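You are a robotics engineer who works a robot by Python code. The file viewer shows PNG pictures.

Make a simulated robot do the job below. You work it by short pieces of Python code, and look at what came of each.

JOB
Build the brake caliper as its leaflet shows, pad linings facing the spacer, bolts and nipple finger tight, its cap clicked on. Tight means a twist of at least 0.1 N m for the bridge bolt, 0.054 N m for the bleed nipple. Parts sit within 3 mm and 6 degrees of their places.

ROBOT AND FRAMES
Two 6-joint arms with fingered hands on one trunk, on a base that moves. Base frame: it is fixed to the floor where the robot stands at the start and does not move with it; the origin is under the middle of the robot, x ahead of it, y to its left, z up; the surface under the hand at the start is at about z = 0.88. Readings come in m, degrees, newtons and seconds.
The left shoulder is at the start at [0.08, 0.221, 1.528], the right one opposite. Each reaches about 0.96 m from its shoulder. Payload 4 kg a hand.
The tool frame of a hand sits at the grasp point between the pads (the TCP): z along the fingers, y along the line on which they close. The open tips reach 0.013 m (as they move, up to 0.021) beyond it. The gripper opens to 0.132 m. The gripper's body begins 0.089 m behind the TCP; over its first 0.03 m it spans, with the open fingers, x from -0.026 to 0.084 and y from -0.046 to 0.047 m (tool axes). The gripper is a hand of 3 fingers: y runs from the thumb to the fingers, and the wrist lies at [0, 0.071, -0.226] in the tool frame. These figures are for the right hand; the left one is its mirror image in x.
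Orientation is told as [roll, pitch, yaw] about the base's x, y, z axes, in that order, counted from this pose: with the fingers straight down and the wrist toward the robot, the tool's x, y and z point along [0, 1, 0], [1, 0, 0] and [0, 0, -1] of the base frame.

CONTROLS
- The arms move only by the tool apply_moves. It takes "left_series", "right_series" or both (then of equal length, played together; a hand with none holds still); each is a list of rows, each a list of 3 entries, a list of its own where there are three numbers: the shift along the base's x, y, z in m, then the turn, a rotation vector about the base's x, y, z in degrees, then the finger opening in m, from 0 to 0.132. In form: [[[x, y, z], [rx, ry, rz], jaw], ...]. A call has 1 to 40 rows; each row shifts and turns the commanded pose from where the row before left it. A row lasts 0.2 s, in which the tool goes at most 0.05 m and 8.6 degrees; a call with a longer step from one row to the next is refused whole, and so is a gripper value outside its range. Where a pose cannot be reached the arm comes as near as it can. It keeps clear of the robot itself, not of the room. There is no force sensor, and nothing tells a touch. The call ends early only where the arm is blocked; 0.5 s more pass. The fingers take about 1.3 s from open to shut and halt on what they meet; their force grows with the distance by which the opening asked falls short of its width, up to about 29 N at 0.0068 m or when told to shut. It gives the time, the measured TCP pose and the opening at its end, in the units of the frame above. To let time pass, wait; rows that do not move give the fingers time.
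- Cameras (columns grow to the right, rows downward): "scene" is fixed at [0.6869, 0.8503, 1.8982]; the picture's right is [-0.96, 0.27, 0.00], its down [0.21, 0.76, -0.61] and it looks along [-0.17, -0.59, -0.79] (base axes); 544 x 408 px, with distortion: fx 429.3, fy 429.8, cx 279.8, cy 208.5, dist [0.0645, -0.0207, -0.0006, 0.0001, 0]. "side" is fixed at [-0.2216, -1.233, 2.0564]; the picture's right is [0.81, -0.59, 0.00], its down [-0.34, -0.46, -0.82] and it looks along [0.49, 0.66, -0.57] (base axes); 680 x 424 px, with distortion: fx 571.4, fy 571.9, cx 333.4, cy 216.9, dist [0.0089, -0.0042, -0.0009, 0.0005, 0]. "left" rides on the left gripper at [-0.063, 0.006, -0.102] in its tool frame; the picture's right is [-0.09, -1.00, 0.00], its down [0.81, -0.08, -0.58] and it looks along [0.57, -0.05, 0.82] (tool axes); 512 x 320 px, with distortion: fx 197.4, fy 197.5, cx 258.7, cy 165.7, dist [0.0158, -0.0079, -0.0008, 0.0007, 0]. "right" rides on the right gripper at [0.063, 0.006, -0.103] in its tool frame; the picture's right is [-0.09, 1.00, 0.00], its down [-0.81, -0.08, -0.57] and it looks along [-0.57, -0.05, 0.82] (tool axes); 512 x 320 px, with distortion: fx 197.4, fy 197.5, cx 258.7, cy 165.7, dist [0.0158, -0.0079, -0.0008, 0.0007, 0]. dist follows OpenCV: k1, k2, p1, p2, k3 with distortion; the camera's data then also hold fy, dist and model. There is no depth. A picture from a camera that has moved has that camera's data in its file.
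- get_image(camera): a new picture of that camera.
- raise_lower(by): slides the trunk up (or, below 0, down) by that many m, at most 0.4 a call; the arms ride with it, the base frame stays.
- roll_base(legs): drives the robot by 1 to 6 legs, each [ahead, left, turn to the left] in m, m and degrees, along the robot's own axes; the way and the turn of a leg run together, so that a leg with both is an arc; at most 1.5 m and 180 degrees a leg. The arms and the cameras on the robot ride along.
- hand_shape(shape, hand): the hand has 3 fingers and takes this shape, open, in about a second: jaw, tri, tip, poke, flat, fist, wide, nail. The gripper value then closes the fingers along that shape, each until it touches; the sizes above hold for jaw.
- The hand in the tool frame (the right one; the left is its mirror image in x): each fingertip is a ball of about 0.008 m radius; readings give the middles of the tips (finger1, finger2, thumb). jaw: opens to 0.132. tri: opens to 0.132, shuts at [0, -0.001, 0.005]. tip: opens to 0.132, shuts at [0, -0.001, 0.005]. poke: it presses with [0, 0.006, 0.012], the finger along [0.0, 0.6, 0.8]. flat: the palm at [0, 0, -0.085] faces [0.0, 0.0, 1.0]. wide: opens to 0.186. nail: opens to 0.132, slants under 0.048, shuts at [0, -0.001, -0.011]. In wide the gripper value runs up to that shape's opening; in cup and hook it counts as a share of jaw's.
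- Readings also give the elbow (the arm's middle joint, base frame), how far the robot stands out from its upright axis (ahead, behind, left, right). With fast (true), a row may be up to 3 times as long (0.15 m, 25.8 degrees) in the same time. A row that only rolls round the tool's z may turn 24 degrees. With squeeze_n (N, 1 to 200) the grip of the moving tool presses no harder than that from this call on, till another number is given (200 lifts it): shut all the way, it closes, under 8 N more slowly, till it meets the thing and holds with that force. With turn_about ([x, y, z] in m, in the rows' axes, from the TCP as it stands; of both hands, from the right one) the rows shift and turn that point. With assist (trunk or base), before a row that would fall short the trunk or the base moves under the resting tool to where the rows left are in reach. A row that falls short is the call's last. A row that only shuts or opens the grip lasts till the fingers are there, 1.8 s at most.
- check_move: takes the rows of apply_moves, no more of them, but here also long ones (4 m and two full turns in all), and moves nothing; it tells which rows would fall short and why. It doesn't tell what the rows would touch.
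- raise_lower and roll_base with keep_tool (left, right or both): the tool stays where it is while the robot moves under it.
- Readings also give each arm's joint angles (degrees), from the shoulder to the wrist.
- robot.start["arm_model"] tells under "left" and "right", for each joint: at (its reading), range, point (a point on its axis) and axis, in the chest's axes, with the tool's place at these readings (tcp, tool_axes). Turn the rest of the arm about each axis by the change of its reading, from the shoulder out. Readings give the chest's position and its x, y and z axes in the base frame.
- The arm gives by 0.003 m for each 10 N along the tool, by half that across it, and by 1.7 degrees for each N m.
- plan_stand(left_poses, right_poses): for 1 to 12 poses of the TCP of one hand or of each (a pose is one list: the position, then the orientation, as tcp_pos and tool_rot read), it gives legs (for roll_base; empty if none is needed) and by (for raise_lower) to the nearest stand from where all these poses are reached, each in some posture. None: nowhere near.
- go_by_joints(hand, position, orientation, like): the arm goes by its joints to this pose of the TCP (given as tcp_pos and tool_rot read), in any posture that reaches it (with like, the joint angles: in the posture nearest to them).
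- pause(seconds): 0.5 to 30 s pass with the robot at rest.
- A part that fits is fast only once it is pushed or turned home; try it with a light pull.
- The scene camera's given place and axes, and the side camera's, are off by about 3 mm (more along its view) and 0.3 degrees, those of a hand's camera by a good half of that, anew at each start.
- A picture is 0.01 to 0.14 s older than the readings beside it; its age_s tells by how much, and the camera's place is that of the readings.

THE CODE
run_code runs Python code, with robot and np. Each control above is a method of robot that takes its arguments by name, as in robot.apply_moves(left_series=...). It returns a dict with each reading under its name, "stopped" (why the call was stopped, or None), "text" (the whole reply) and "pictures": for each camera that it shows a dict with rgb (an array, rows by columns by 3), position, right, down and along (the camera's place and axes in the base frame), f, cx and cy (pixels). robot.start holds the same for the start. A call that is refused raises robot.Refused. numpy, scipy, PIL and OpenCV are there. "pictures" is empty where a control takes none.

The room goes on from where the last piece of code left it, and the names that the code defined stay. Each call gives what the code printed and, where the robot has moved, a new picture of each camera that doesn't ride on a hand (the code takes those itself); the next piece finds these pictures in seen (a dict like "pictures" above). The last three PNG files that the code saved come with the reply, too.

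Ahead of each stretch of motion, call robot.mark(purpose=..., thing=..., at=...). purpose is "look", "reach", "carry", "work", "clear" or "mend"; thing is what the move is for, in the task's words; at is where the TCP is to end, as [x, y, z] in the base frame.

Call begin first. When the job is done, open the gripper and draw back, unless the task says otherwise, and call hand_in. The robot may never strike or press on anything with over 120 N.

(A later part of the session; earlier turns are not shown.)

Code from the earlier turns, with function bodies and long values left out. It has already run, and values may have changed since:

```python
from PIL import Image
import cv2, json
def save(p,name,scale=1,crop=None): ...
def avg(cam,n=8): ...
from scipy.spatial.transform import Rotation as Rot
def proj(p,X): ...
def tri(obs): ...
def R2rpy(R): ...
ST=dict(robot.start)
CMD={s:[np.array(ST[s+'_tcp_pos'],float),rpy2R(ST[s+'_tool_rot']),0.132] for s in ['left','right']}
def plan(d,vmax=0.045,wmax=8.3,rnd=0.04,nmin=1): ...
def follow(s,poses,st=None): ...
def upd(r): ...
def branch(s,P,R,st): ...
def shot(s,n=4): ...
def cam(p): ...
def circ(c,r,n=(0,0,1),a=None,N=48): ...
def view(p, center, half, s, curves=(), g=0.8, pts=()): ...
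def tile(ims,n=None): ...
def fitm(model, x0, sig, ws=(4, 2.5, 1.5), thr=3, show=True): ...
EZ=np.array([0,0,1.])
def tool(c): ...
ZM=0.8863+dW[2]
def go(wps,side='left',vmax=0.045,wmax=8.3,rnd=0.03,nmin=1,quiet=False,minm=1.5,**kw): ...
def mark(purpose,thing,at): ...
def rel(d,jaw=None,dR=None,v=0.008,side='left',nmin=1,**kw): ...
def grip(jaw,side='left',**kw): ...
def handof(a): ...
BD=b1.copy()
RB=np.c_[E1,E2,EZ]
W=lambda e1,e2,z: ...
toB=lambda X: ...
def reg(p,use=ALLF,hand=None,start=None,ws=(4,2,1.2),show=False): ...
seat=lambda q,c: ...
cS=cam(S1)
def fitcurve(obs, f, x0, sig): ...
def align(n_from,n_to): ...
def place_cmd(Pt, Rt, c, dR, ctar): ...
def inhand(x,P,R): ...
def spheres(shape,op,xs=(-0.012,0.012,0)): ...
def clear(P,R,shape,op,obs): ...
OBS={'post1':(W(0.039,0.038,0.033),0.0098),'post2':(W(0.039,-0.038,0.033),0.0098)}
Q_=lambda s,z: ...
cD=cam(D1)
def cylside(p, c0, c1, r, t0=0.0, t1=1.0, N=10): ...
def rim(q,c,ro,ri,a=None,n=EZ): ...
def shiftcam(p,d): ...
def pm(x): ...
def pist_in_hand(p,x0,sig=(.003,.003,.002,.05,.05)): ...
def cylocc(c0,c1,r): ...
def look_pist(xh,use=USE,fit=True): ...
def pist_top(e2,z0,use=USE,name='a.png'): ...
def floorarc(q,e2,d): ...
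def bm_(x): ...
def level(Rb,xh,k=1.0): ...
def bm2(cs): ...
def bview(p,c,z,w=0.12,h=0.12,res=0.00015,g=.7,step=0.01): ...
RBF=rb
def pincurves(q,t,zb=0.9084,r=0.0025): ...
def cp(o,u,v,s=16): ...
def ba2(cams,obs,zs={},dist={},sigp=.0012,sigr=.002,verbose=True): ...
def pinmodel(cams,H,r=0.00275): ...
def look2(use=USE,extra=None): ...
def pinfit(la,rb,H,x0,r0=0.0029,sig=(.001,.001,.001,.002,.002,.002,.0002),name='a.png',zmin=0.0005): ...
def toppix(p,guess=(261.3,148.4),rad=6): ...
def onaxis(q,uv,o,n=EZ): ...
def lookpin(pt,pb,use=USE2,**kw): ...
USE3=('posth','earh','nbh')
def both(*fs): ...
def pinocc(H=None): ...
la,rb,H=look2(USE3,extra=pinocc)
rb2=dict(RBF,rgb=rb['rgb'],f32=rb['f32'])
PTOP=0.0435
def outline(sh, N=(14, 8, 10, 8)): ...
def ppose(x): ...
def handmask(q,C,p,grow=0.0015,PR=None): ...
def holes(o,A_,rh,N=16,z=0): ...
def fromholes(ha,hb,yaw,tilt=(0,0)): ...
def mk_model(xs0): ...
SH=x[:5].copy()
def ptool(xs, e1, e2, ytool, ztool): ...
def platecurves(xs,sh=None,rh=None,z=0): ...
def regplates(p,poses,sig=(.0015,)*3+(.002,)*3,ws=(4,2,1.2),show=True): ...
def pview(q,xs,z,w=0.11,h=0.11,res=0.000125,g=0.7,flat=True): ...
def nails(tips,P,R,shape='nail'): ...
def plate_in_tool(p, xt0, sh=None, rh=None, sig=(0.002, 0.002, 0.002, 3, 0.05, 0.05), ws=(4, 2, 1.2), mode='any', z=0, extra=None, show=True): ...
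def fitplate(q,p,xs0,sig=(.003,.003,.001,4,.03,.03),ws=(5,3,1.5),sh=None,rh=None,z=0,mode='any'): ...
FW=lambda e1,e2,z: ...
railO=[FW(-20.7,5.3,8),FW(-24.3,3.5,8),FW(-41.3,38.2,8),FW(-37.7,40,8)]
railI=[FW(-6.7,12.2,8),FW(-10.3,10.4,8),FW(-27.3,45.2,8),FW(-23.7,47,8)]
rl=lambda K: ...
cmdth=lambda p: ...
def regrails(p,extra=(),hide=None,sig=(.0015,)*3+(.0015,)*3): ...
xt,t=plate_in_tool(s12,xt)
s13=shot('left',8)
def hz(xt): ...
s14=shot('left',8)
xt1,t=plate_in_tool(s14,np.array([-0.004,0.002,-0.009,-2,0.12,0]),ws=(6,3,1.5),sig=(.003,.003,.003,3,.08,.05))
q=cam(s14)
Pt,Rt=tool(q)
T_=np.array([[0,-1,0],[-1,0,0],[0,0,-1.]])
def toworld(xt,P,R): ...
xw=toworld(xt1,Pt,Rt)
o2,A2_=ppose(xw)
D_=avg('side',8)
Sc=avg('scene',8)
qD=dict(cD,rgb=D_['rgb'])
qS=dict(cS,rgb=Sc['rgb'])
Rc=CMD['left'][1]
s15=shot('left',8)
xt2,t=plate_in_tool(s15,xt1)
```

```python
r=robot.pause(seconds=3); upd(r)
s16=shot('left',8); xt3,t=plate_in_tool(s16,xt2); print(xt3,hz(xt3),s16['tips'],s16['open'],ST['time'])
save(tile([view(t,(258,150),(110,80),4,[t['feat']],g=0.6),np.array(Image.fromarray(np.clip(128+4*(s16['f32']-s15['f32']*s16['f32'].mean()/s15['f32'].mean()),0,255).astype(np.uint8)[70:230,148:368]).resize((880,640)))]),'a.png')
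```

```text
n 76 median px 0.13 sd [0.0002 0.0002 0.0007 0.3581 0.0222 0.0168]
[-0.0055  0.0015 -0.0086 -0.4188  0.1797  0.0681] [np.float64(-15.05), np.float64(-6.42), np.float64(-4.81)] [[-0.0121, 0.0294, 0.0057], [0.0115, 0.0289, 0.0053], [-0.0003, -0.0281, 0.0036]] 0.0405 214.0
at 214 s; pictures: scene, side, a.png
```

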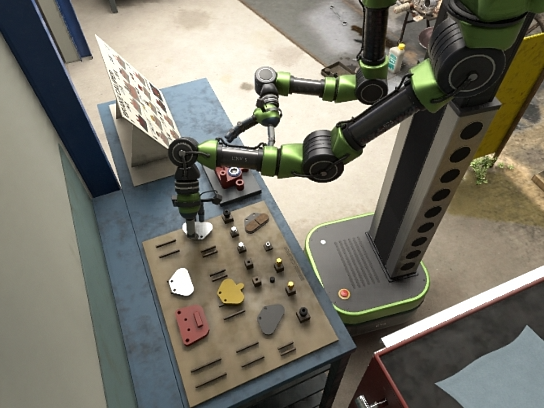

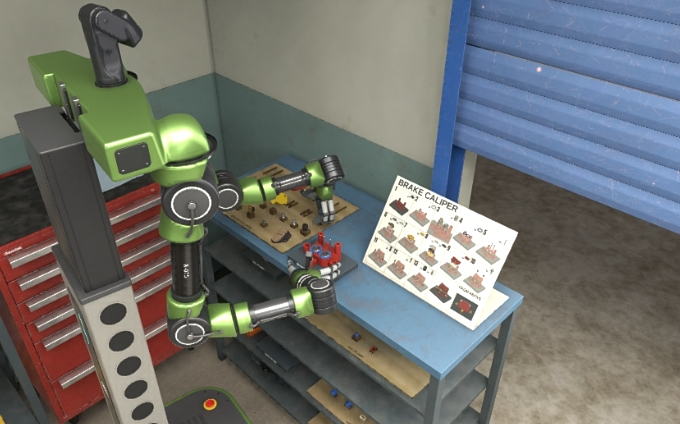

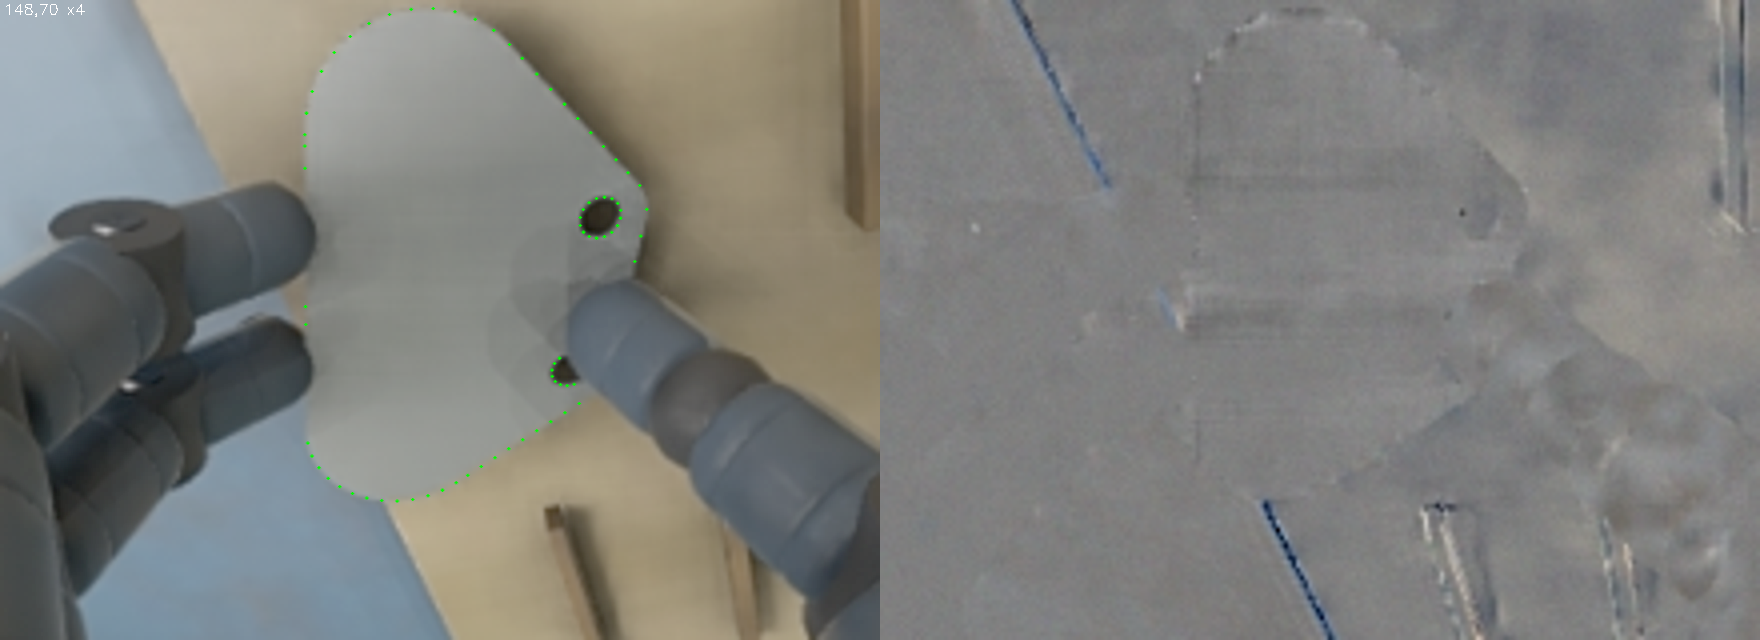

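```python
def tool_for_plate(xt,xw):
    ot,At=ppose(xt); ow,Aw=ppose(xw); R=Aw@(T_@At).T; return ow-R@T_@ot,R
onB=lambda z,e1=0,e2=0,dyaw=0: np.r_[W(e1,e2,z),BD[3]+dyaw,0,0]
print(BD)
xt=xt3.copy(); OFFB=np.array([0.002,-0.0005,-0.0018])
Pp,Rp=tool_for_plate(xt,onB(PTOP+0.008)); print(Pp,R2rpy(Rp),[round(branch('left',Pp+EZ*h,Rp,ST)[0],1) for h in (0.015,0,-0.042)])
ob=dict(OBS); ob['pin1']=(W(0.029,0.014,PTOP),0.0029); ob['pin2']=(W(0.029,-0.014,PTOP),0.0029)
print(clear(Pp-EZ*0.042,Rp,'jaw',0.0405,ob),clear(Pp-EZ*0.042,Rp,'jaw',0.052,ob))
Pc,Rc,_=CMD['left']
Rm=Rot.from_rotvec(Rot.from_matrix(Rp@Rc.T).as_rotvec()*0.35).as_matrix()@Rc
wps=[(Pc+EZ*0.012,Rc,0,0.008),(Pc+[-0.02,-0.03,0.075],Rm,0,0.022),(Pp+OFFB+[0.008,0.012,0.012],Rp,0,0.025),(Pp+OFFB,Rp,0,0.008)]
pp=plan({'left':wps},rnd=0.02,wmax=6); print(len(pp['left']),follow('left',pp['left'])[0])
for P,R,_ in pp['left'][::2]:
    xw=toworld(xt,P-OFFB,R); o2,A2_=ppose(xw); C=o2+outline(SH)@A2_.T; print(toB(o2).round(3),round(xw[3]),'low',round(C[:,2].min()-BD[2],3),clear(P-OFFB,R,'jaw',0.0405,ob))
```

```text
[ 0.5879 -0.0636  0.9296  0.1464]
[ 0.5919 -0.0657  0.9904] [ -3.8939  10.1618 179.8715] [np.float64(24.0), np.float64(25.2), np.float64(28.9)]
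{'post1': 26.3, 'post2': 10.8, 'pin1': 9.2, 'pin2': -5.4} {'post1': 26.7, 'post2': 9.8, 'pin1': 11.6, 'pin2': -2.3}
20 17.898595476314696
[ 0.163  0.152 -0.024] 75 low -0.031 {'post1': 108.3, 'post2': 168.4, 'pin1': 139.2, 'pin2': 160.7}
[ 0.16   0.149 -0.007] 72 low -0.015 {'post1': 105.0, 'post2': 165.3, 'pin1': 134.9, 'pin2': 156.6}
[0.15  0.14  0.018] 61 low 0.012 {'post1': 98.0, 'post2': 154.8, 'pin1': 124.6, 'pin2': 146.2}
[0.137 0.128 0.042] 50 low 0.037 {'post1': 91.5, 'post2': 143.6, 'pin1': 115.3, 'pin2': 133.8}
[0.113 0.106 0.051] 39 low 0.047 {'post1': 60.9, 'post2': 117.3, 'pin1': 85.2, 'pin2': 105.1}
[0.086 0.081 0.054] 29 low 0.051 {'post1': 27.1, 'post2': 87.2, 'pin1': 50.5, 'pin2': 72.8}
[0.058 0.056 0.058] 19 low 0.056 {'post1': 16.5, 'post2': 62.9, 'pin1': 19.0, 'pin2': 44.1}
[0.031 0.031 0.061] 8 low 0.06 {'post1': 27.4, 'post2': 51.8, 'pin1': 16.6, 'pin2': 30.3}
[0.01  0.01  0.061] 1 low 0.061 {'post1': 36.6, 'post2': 41.3, 'pin1': 22.3, 'pin2': 25.2}
[0.001 0.002 0.053] 0 low 0.053 {'post1': 36.6, 'post2': 29.7, 'pin1': 17.5, 'pin2': 12.6}
at 214 s; pictures: none, as the robot has not moved
```

```python
YB=np.degrees(BD[3])
onB=lambda z,e1=0,e2=0,dyaw=0: np.r_[W(e1,e2,z),YB+dyaw,0,0]
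Pp,Rp=tool_for_plate(xt,onB(PTOP+0.008)); print(Pp,R2rpy(Rp),[round(branch('left',Pp+EZ*h,Rp,ST)[0],1) for h in (0.015,0,-0.042)])
print(clear(Pp-EZ*0.042,Rp,'jaw',0.0405,ob),clear(Pp-EZ*0.042,Rp,'jaw',0.052,ob)); print([toB(Pp+Rp@np.array(t_))*1e3 for t_ in s16['tips']])
Rm=Rot.from_rotvec(Rot.from_matrix(Rp@Rc.T).as_rotvec()*0.35).as_matrix()@Rc
wps=[(Pc+EZ*0.012,Rc,0,0.008),(Pc+[-0.02,-0.03,0.075],Rm,0,0.022),(Pp+OFFB+[0.008,0.012,0.012],Rp,0,0.025),(Pp+OFFB,Rp,0,0.008)]
pp=plan({'left':wps},rnd=0.02,wmax=6); print(len(pp['left']),follow('left',pp['left'])[0])
```

```text
[ 0.5921 -0.0651  0.9904] [  -3.8939   10.1618 -171.8889] [np.float64(28.1), np.float64(29.8), np.float64(34.9)]
{'post1': 21.4, 'post2': 15.6, 'pin1': 4.6, 'pin2': -0.9} {'post1': 21.2, 'post2': 15.4, 'pin1': 7.0, 'pin2': 1.7}
[array([-24.0671,  10.5354,  50.8645]), array([-23.4757, -13.0404,  49.768 ]), array([32.2449, -1.6503, 62.2827])]
19 17.70988280812047
at 214 s; pictures: none, as the robot has not moved
```

```python
def onB(z,e1=0,e2=0,dyaw=0,t1=0,t2=0):
    # z is the height of the point midway between the holes
    n=RB@np.array([t1,t2,1.]); x=np.r_[0,0,0,YB+dyaw,n[0],n[1]]; o,A_=ppose(x); x[:3]=W(0.029+e1,e2,z)-A_[:,0]*0.029; return x
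ROLL=0.035
Pp,Rp=tool_for_plate(xt,onB(PTOP+0.008,t2=ROLL)); print(R2rpy(Rp),clear(Pp-EZ*0.04,Rp,'jaw',0.0405,ob))
Rm=Rot.from_rotvec(Rot.from_matrix(Rp@Rc.T).as_rotvec()*0.35).as_matrix()@Rc
wps=[(Pc+EZ*0.012,Rc,0,0.008),(Pc+[-0.02,-0.03,0.075],Rm,0,0.022),(Pp+OFFB+[0.008,0.012,0.012],Rp,0,0.025),(Pp+OFFB,Rp,0,0.008)]
go(wps,rnd=0.02,wmax=6)
a=shot('left',8); b=shot('right',8); xt4,t=plate_in_tool(a,xt); print(xt4,hz(xt4),a['tips'])
save(view(t,(256,160),(256,160),3,[t['feat']],g=0.7),'a.png'); save(view(dict(RBF,rgb=b['rgb']),(270,55),(90,55),8,g=0.7),'b.png')
```

```text
[  -1.8574   10.1652 -171.5295] {'post1': 20.6, 'post2': 16.8, 'pin1': 4.2, 'pin2': 0.3}
left pos [ 0.5923 -0.0656  0.9898] rot [-1.6, 9.9, -171.4] err mm [-1.8 -0.4  1.1] deg [-0.3  0.2  0.1] open 0.0402 q [-41.8, 17.0, 0.0, 102.9, -37.3, -84.9, -138.7] t 218.3
n 75 median px 0.11 sd [0.0001 0.0002 0.0008 0.3729 0.0192 0.0169]
[-0.0057  0.0014 -0.0089 -0.7321  0.1659  0.0944] [np.float64(-14.85), np.float64(-7.28), np.float64(-5.03)] [[-0.0121, 0.0294, 0.0057], [0.0115, 0.0289, 0.0053], [-0.0003, -0.0281, 0.0036]]
at 218 s; pictures: scene, side, a.png, b.png
```

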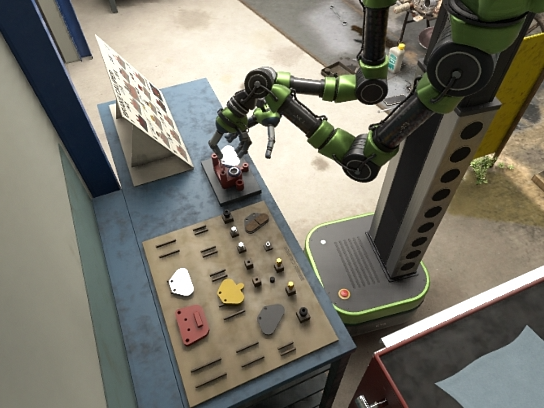

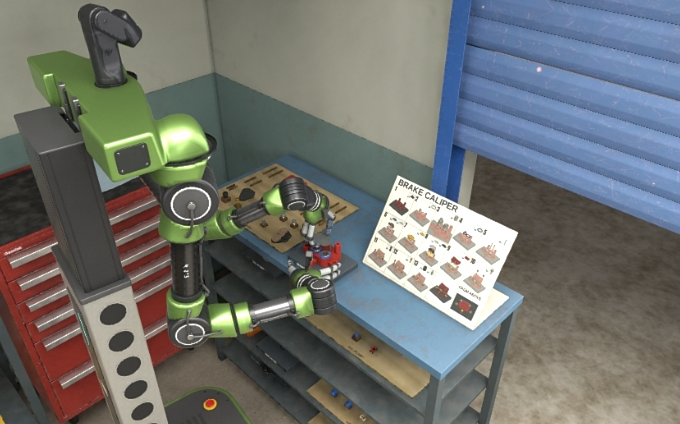

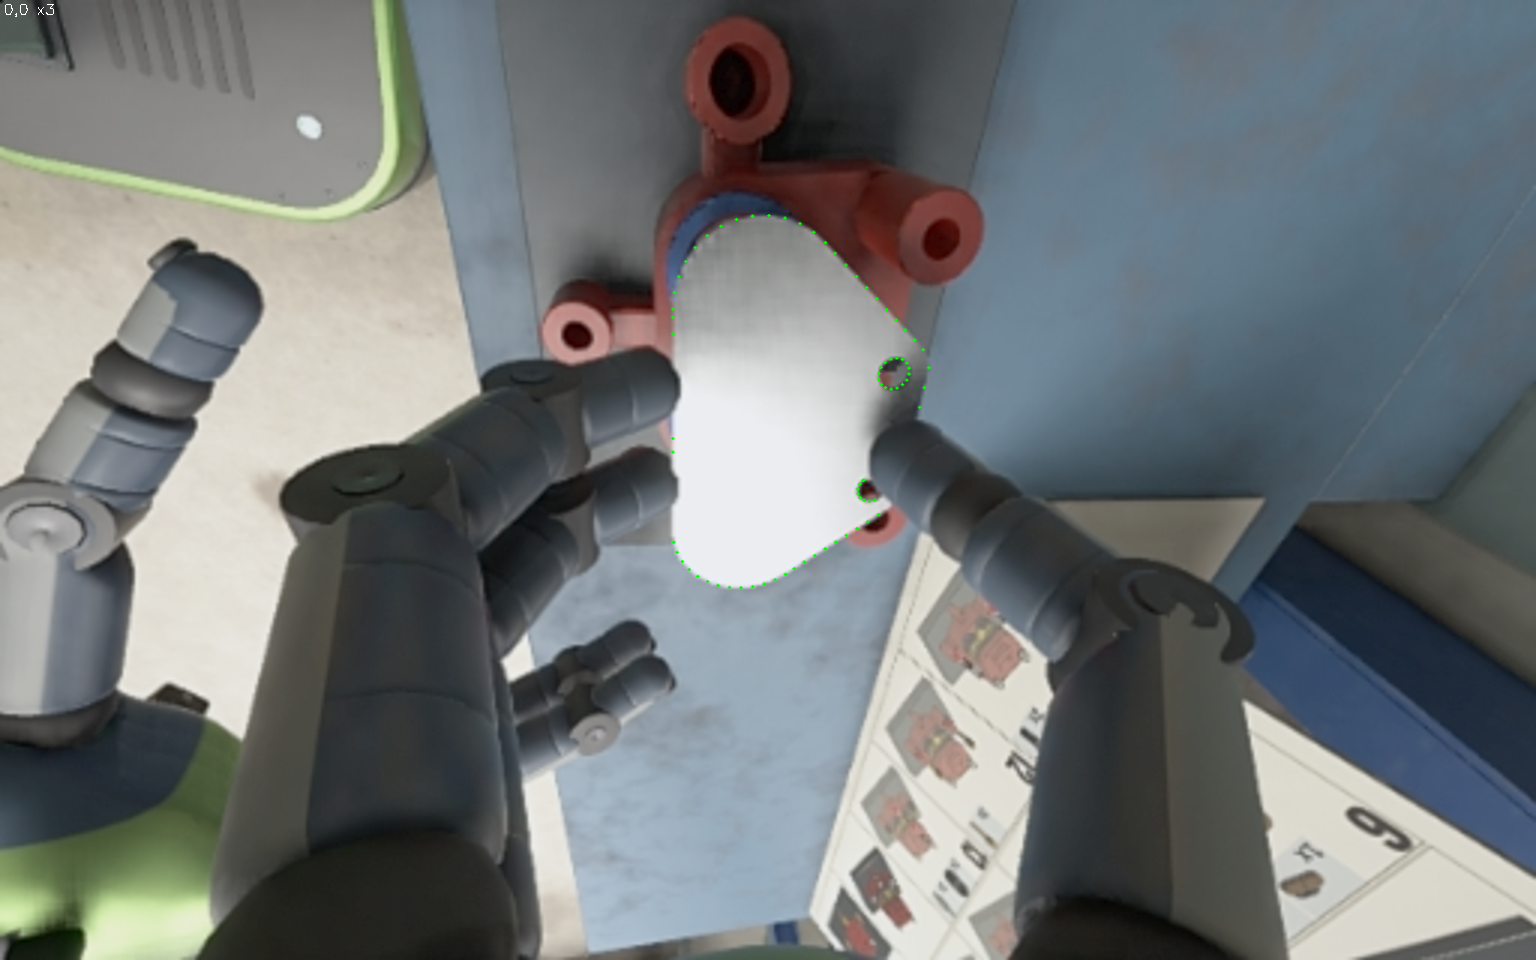

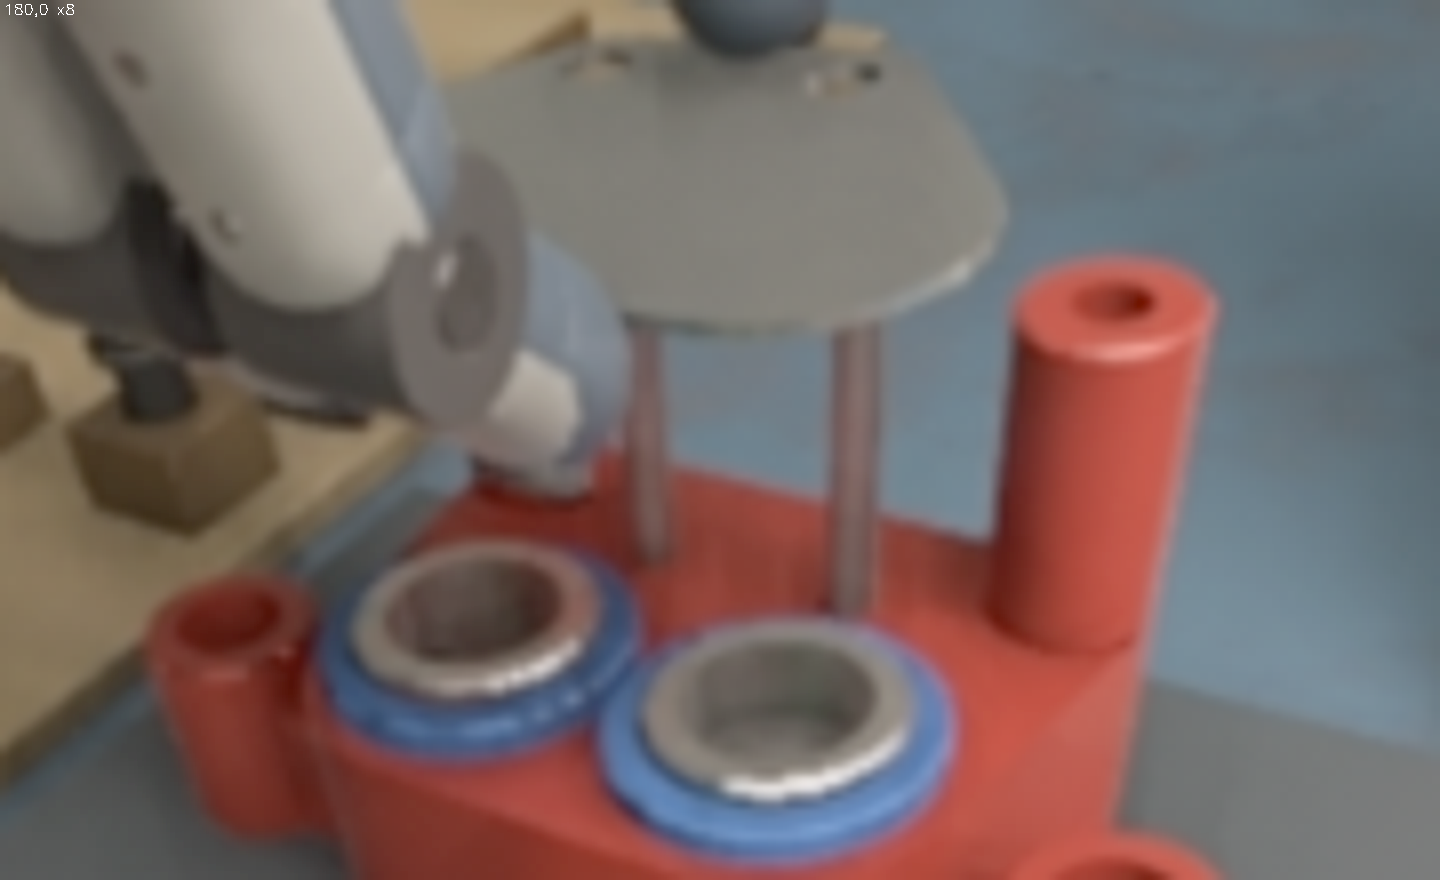

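```python
for uvl,uvr in ((cp((232,62),369,310,11),cp((231,3),298,183,11)),(cp((232,62),294,753,11),cp((231,3),632,235,11))):
    Xt,e=tri([(la,uvl),(rb2,uvr)]); print(toB(Xt)*1e3,e)
def plateocc(xw,sh=None,grow=2.5,th=0.0):
    def f(p,C):
        pts=np.vstack([platecurves(xw,sh)[0],platecurves(xw,sh,z=-th)[0]]); poly=cv2.convexHull(proj(p,pts).astype(np.float32))
        o,A_=ppose(xw); below=((C-o)@A_[:,2])<0
        return np.array([cv2.pointPolygonTest(poly,(float(u),float(v)),True)<-grow for u,v in proj(p,C)])|~below
    return f
def look_plate(xt,pics=None,sh=None,rh=None,th=0.0,use=USE3,more=None,name='a.png',rmask=True,cols=('any','any'),sig=(.001,.001,.0015,1,.03,.03),curves=None):
    a,b=pics or (shot('left',8),shot('right',8)); H=handof(a); xw=toworld(xt,H['P'],H['R'])
    hm=lambda q,C: handmask(q,C,a,grow=0.0015,PR=(H['P'],H['R']))
    H['extra']=both(plateocc(xw,sh,th=th),hm,*([more] if more else []))
    la=reg(a,use,hand=H); rb=reg(b,use,hand=H); P,R=tool(la); x0=toworld(xt,P,R)
    cv=curves or (lambda x,q: platecurves(x,sh,rh))
    mk={id(q):[handmask(q,C,a,grow=0.0015,PR=(P,R)) for C in cv(x0,q)] for q in (la,rb)}
    m=lambda x:[(q,C,col,True,k) for q,col in zip((la,rb),cols) for C,k in zip(cv(x,q),mk[id(q)]) if rmask or q is la]
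    x,E=fitm(m,x0,sig,ws=(3,2,1.2)); o,A_=ppose(x); M=m(x)
    print('holes',[toB(o+A_@[0.029,s*0.014,0])*1e3 for s in (1,-1)],'yaw',round(x[3]-YB,2),'tilt',RB.T@A_[:,2],'pred',toB(ppose(x0)[0]+ppose(x0)[1]@[0.029,0,0])*1e3)
    pins=np.vstack([circ(W(0.029,s*0.014,PTOP),0.0029,N=12) for s in (1,-1)])
    save(tile([view(q,o+A_@[0.024,0,0],h,s,[np.vstack([k[1][k[4]] for k in M if k[0] is q]+[o[None]]),q['feat'],pins],g=0.7) for q,h,s in((la,(45,55),8),(rb,(55,44),9))]),name)
    return x,P,R,la,rb
def toxt(xw,P,R):
    o,A_=ppose(xw); o=T_@R.T@(o-P); A_=T_@R.T@A_; return np.r_[o,np.degrees(np.arctan2(A_[1,0],A_[0,0])),A_[0,2]/A_[2,2],A_[1,2]/A_[2,2]]
xw,Pt,Rt,la,rb=look_plate(xt4,(a,b)); print(toxt(xw,Pt,Rt))
```

```text
[28.7782 13.8596 43.5508] [array([-0.2, -0.4]), array([ 0.3, -0.1])]
[ 29.1633 -14.3158  43.4031] [array([-0. , -0.1]), array([ 0.1, -0. ])]
n 115 median px 0.16 sd [0.0002 0.0001 0.0003 0.3307 0.0076 0.0098]
holes [array([26.5447, 14.4742, 51.8534]), array([ 26.621 , -13.4906,  53.2548])] yaw 0.23 tilt [-0.026   0.05    0.9984] pred [26.9722  0.0463 51.5006]
[-0.0059  0.0016 -0.0083 -0.1825  0.1472  0.0786]
at 218 s; pictures: a.png
```

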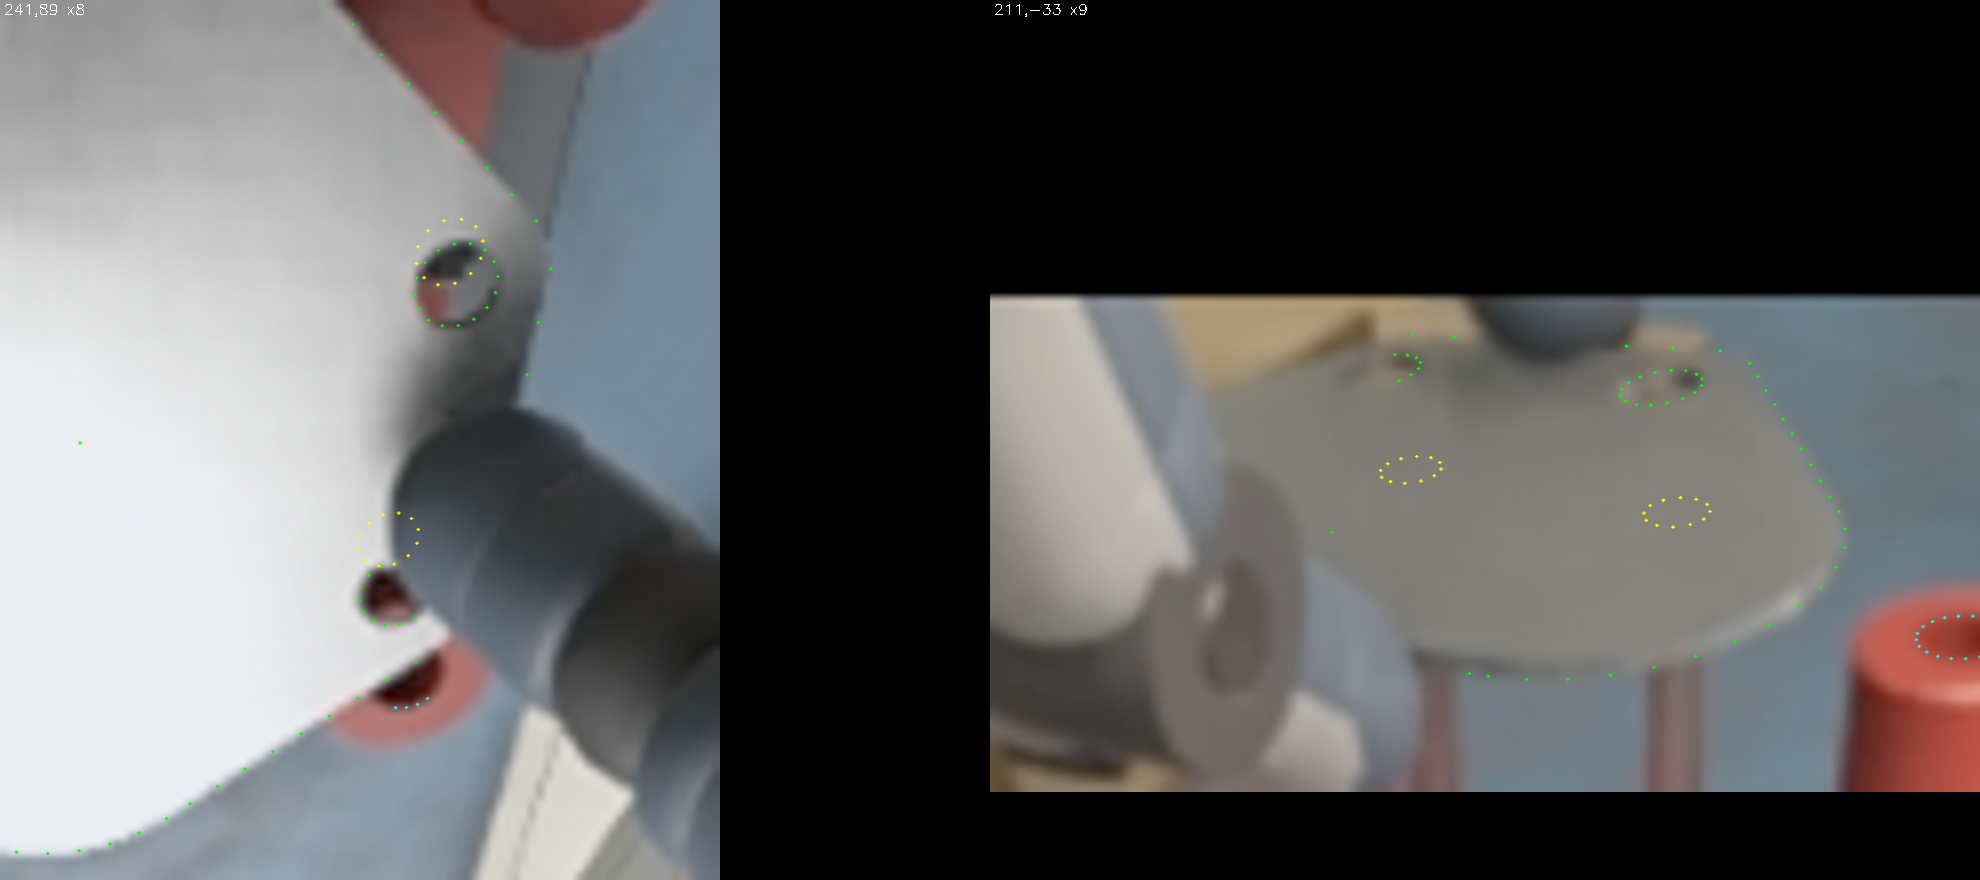

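```python
xt=toxt(xw,Pt,Rt)
rel(RB@np.array([0.0024,-0.0007,-0.0058]),v=0.003)
xw,Pt,Rt,la,rb=look_plate(xt); print(toxt(xw,Pt,Rt))
```

```text
left pos [ 0.5939 -0.065   0.9835] rot [-1.6, 9.8, -171.4] err mm [-2.6  0.6  0.6] deg [-0.3  0.3  0.1] open 0.0402 q [-41.7, 16.9, 0.0, 101.9, -37.3, -84.0, -138.1] t 219.7
n 108 median px 0.12 sd [0.0001 0.0001 0.0003 0.3054 0.0085 0.0095]
holes [array([28.9812, 13.4569, 44.051 ]), array([ 28.9064, -14.4798,  45.932 ])] yaw -0.09 tilt [-0.0161  0.0672  0.9976] pred [28.6052 -0.1334 45.9588]
[-0.0057  0.0014 -0.0091 -0.5523  0.1561  0.0954]
at 220 s; pictures: scene, side, a.png
```

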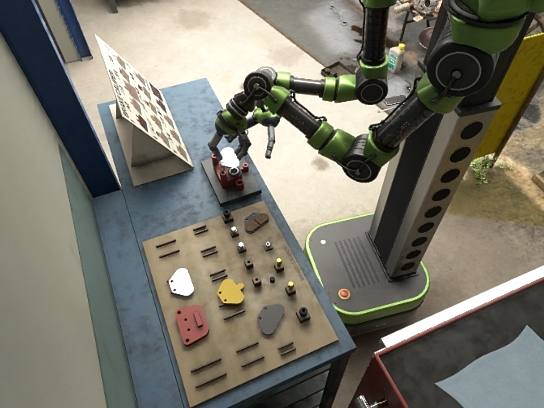

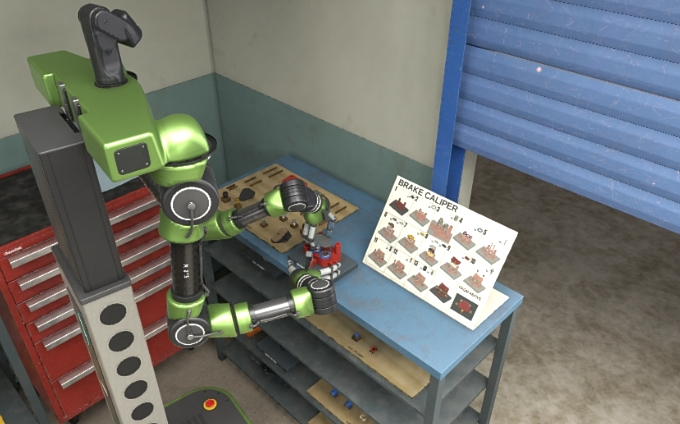

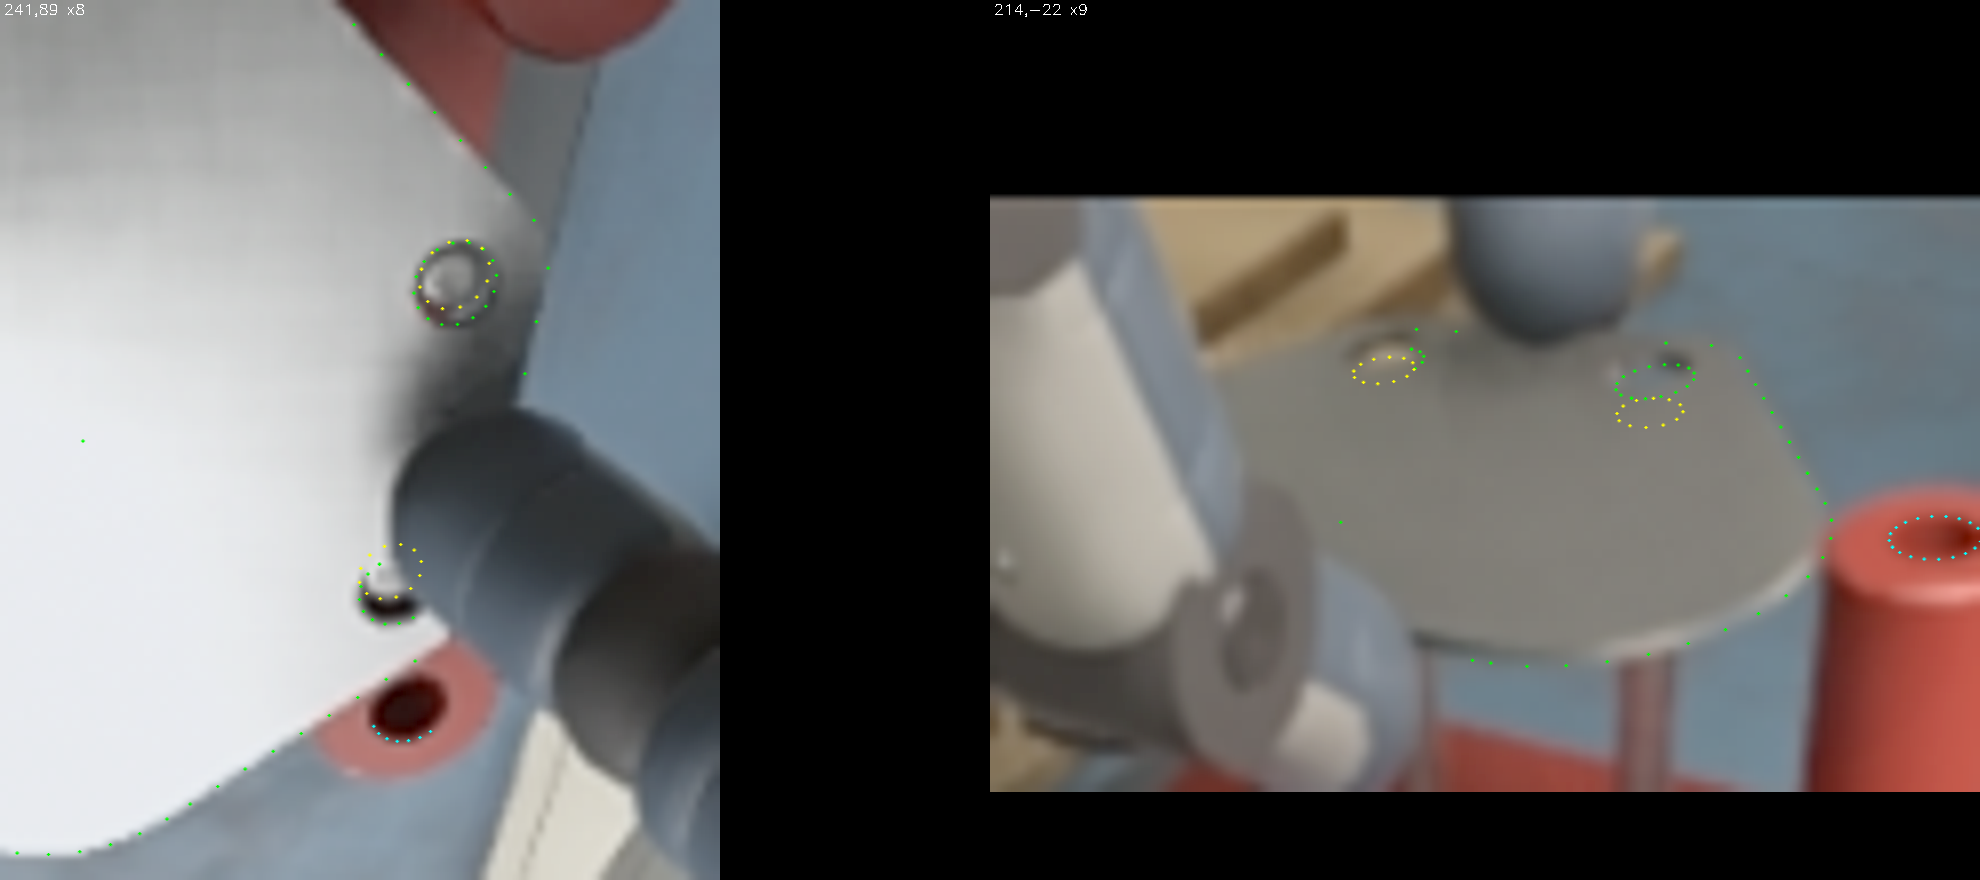

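```python
mark('work','shim',CMD['left'][0]-EZ*0.035)
rel(RB@np.array([0.0001,0.0001,-0.006]),v=0.0015)
xw,Pt,Rt,la,rb=look_plate(xt4); print(toxt(xw,Pt,Rt),ST['left_fingertips'])
```

```text
left pos [ 0.5927 -0.0652  0.9794] rot [-1.6, 9.9, -171.4] err mm [-3.9  0.3  2.5] deg [-0.3  0.2  0.1] open 0.0402 q [-41.7, 16.5, 0.0, 101.4, -37.3, -83.4, -137.6] t 221.0
n 106 median px 0.17 sd [0.0001 0.0001 0.0003 0.3302 0.0091 0.0087]
holes [array([28.8456, 13.6264, 39.3846]), array([ 28.8013, -14.3345,  40.8635])] yaw -0.12 tilt [0.0087 0.0528 0.9986] pred [28.9467 -0.5372 39.8302]
[-0.0057  0.0016 -0.0082 -0.6223  0.1796  0.0806] [[-0.0121, 0.0294, 0.0057], [0.0115, 0.0289, 0.0053], [-0.0003, -0.0281, 0.0036]]
at 221 s; pictures: scene, side, a.png
```

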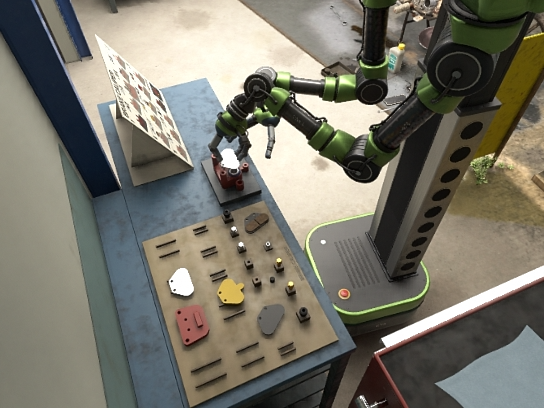

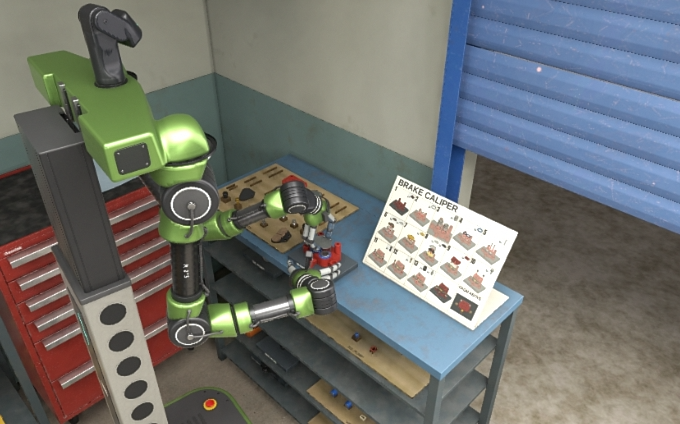

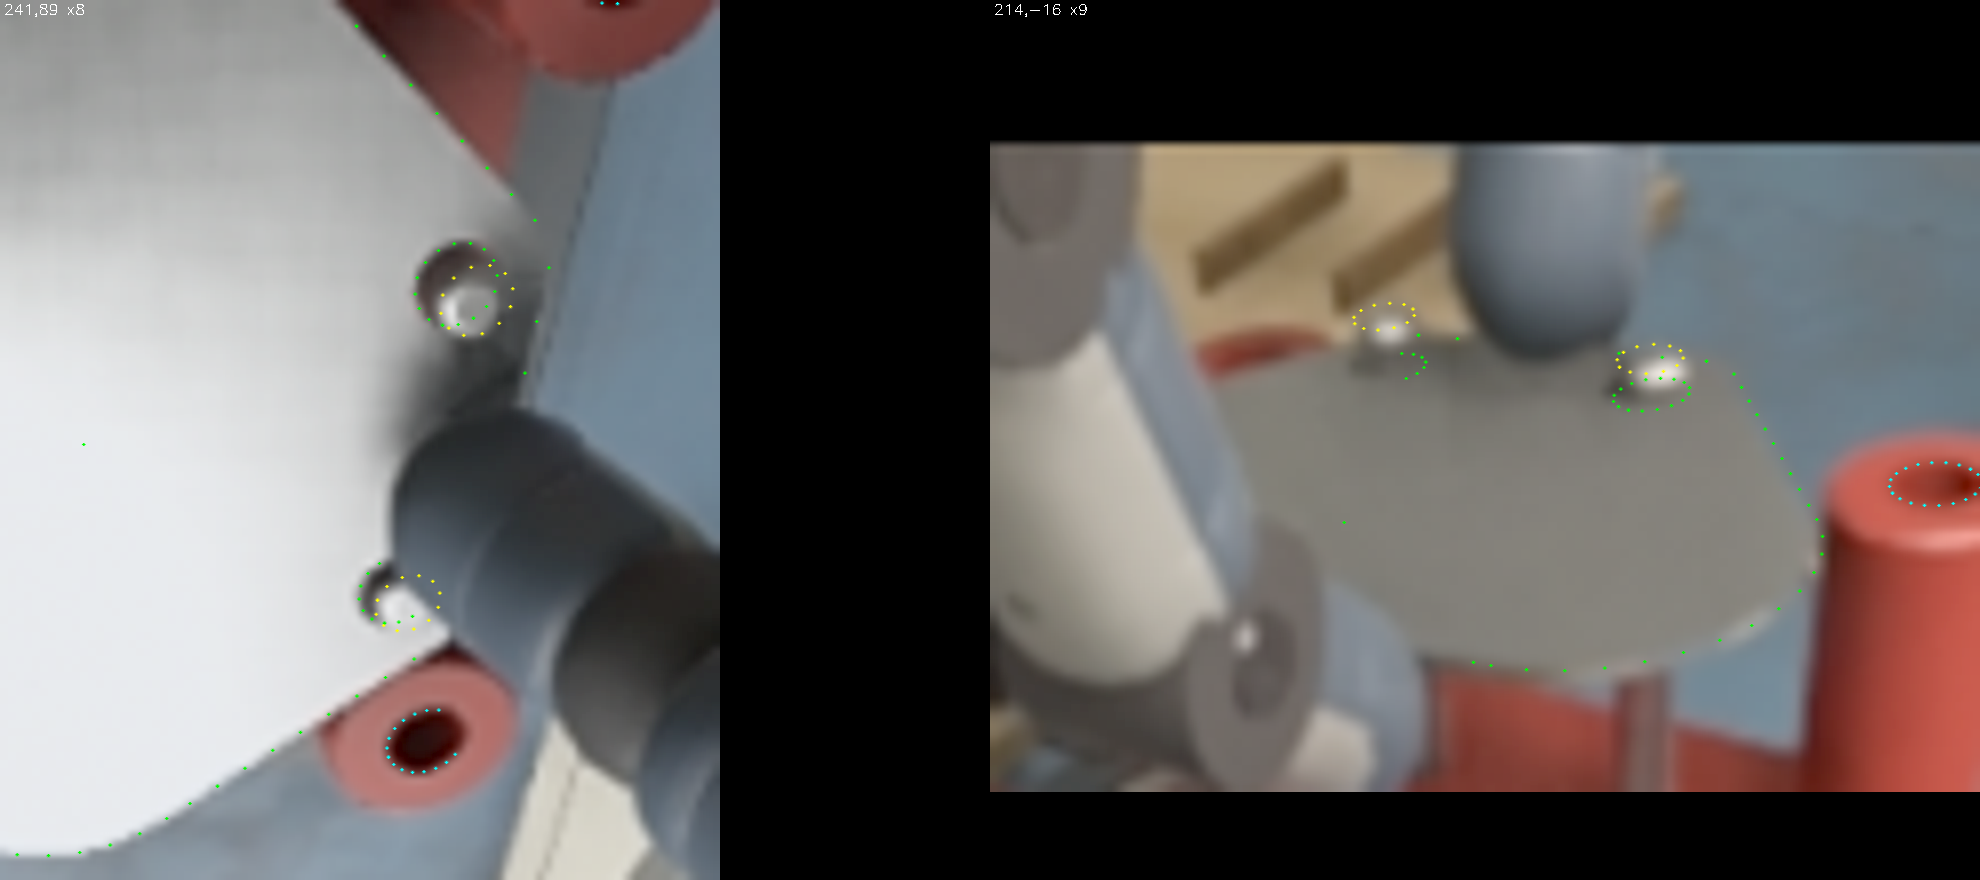

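```python
rel(RB@np.array([0.0005,0.0004,-0.029]),v=0.005)
xw,Pt,Rt,la,rb=look_plate(xt4,more=pinocc()); print(toxt(xw,Pt,Rt),ST['left_fingertips'])
```

```text
left pos [ 0.5941 -0.0658  0.9506] rot [-1.5, 10.2, -171.2] err mm [-3.  -0.8  2.7] deg [-0.3 -0.1  0.3] open 0.0402 q [-41.7, 15.0, 0.0, 98.4, -38.0, -79.5, -134.7] t 222.8
n 108 median px 0.15 sd [0.0001 0.0001 0.0004 0.343  0.0114 0.0094]
holes [array([29.8567, 13.5269, 11.3734]), array([ 29.7723, -14.4275,  12.9699])] yaw -0.14 tilt [-0.0112  0.057   0.9983] pred [29.9857 -0.6663 11.5087]
[-0.0057  0.0016 -0.0082 -0.6105  0.1675  0.0802] [[-0.0121, 0.0294, 0.0057], [0.0115, 0.0289, 0.0053], [-0.0003, -0.0281, 0.0036]]
at 223 s; pictures: scene, side, a.png
```

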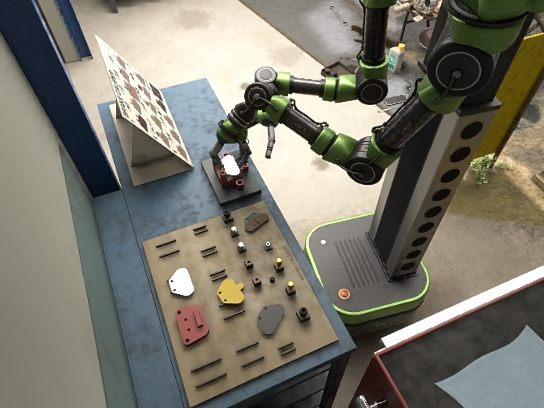

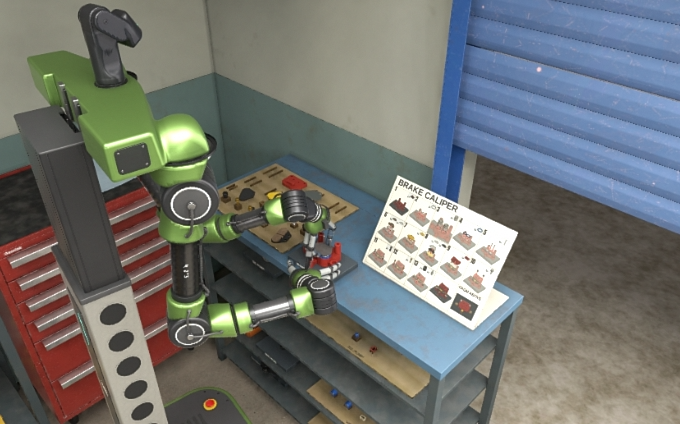

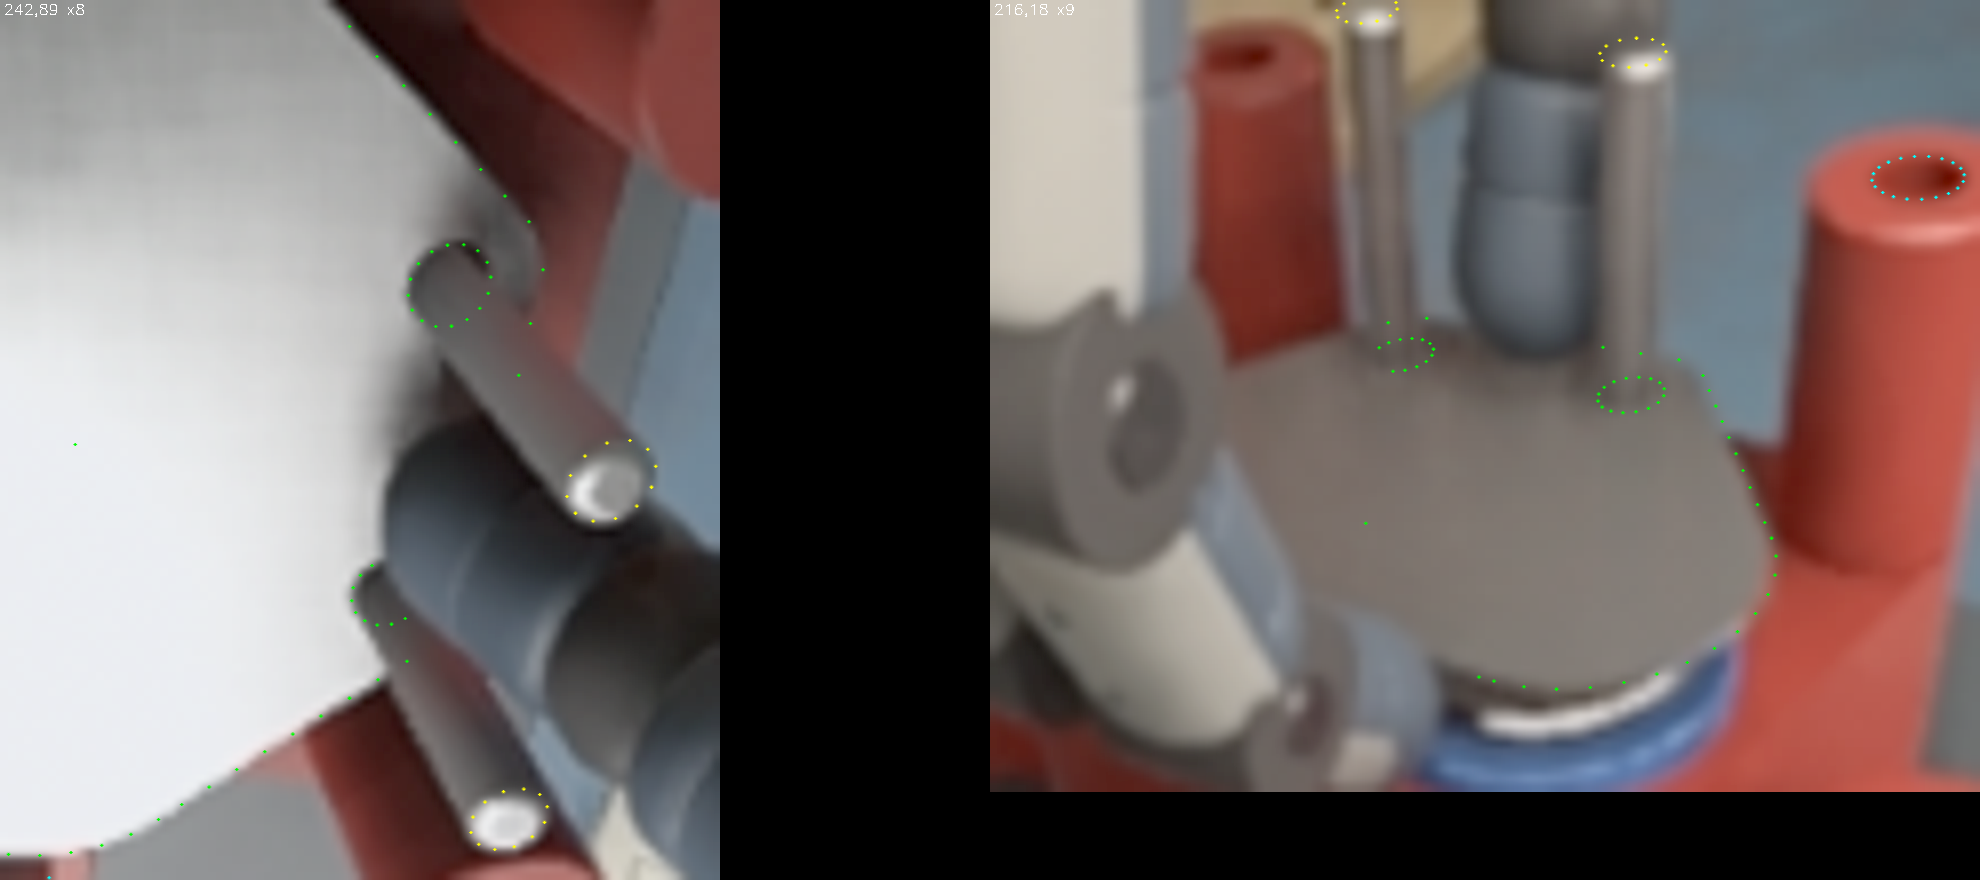

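```python
rel(RB@np.array([-0.0005,0.0003,-0.0015]),v=0.003)
Pc,Rc,_=CMD['left']; mark('clear','shim',Pc+EZ*0.05)
grip(0.062)
rel([0,0,0.05],v=0.015)
a=shot('left',8); b=shot('right',8); H=handof(a); H['extra']=both(pinocc(),lambda q,C: handmask(q,C,a,PR=(H['P'],H['R'])))
la=reg(a,USE3,hand=H); rb=reg(b,USE3,hand=H)
x,F_=fitplate(la,a,onB(0.0085),ws=(3,2,1.2),sig=(.001,.001,.001,1,.01,.01)); o,A_=ppose(x); print(toB(o)*1e3,x[3]-YB,x[4:])
pins=np.vstack([circ(W(0.029,s*0.014,PTOP),0.0029,N=12) for s in (1,-1)])
save(tile([view(la,W(0.01,0,0.01),(60,60),7,[F_,la['feat'],pins]),view(rb,W(0.01,0,0.015),(65,52),8,[np.vstack(platecurves(x)),rb['feat'],pins])]),'a.png')
```

```text
left pos [ 0.5943 -0.0642  0.9505] rot [-1.5, 10.2, -171.3] err mm [-2.2  0.6  4.1] deg [-0.3 -0.1  0.2] open 0.0402 q [-41.6, 15.0, 0.0, 98.3, -37.9, -79.4, -134.7] t 223.2
opening 0.0614 [[-0.0128, 0.0392, 0.005], [0.0114, 0.0387, 0.0054], [-0.0006, -0.0392, 0.0037]] [0.5953, -0.0656, 0.9486] t 224.4
left pos [ 0.5932 -0.0656  0.998 ] rot [-1.5, 10.2, -171.3] err mm [-3.3 -0.8  1.6] deg [-0.3 -0.1  0.2] open 0.0615 q [-41.7, 17.5, 0.0, 103.3, -37.4, -85.3, -139.3] t 225.9
n 94 median px 0.09 sd [0.0002 0.0002 0.0008 0.3471 0.0172 0.0141]
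[ 1.4844 -0.2076  7.6355] -0.12204348418724464 [ 0.0024 -0.0009]
at 226 s; pictures: scene, side
```

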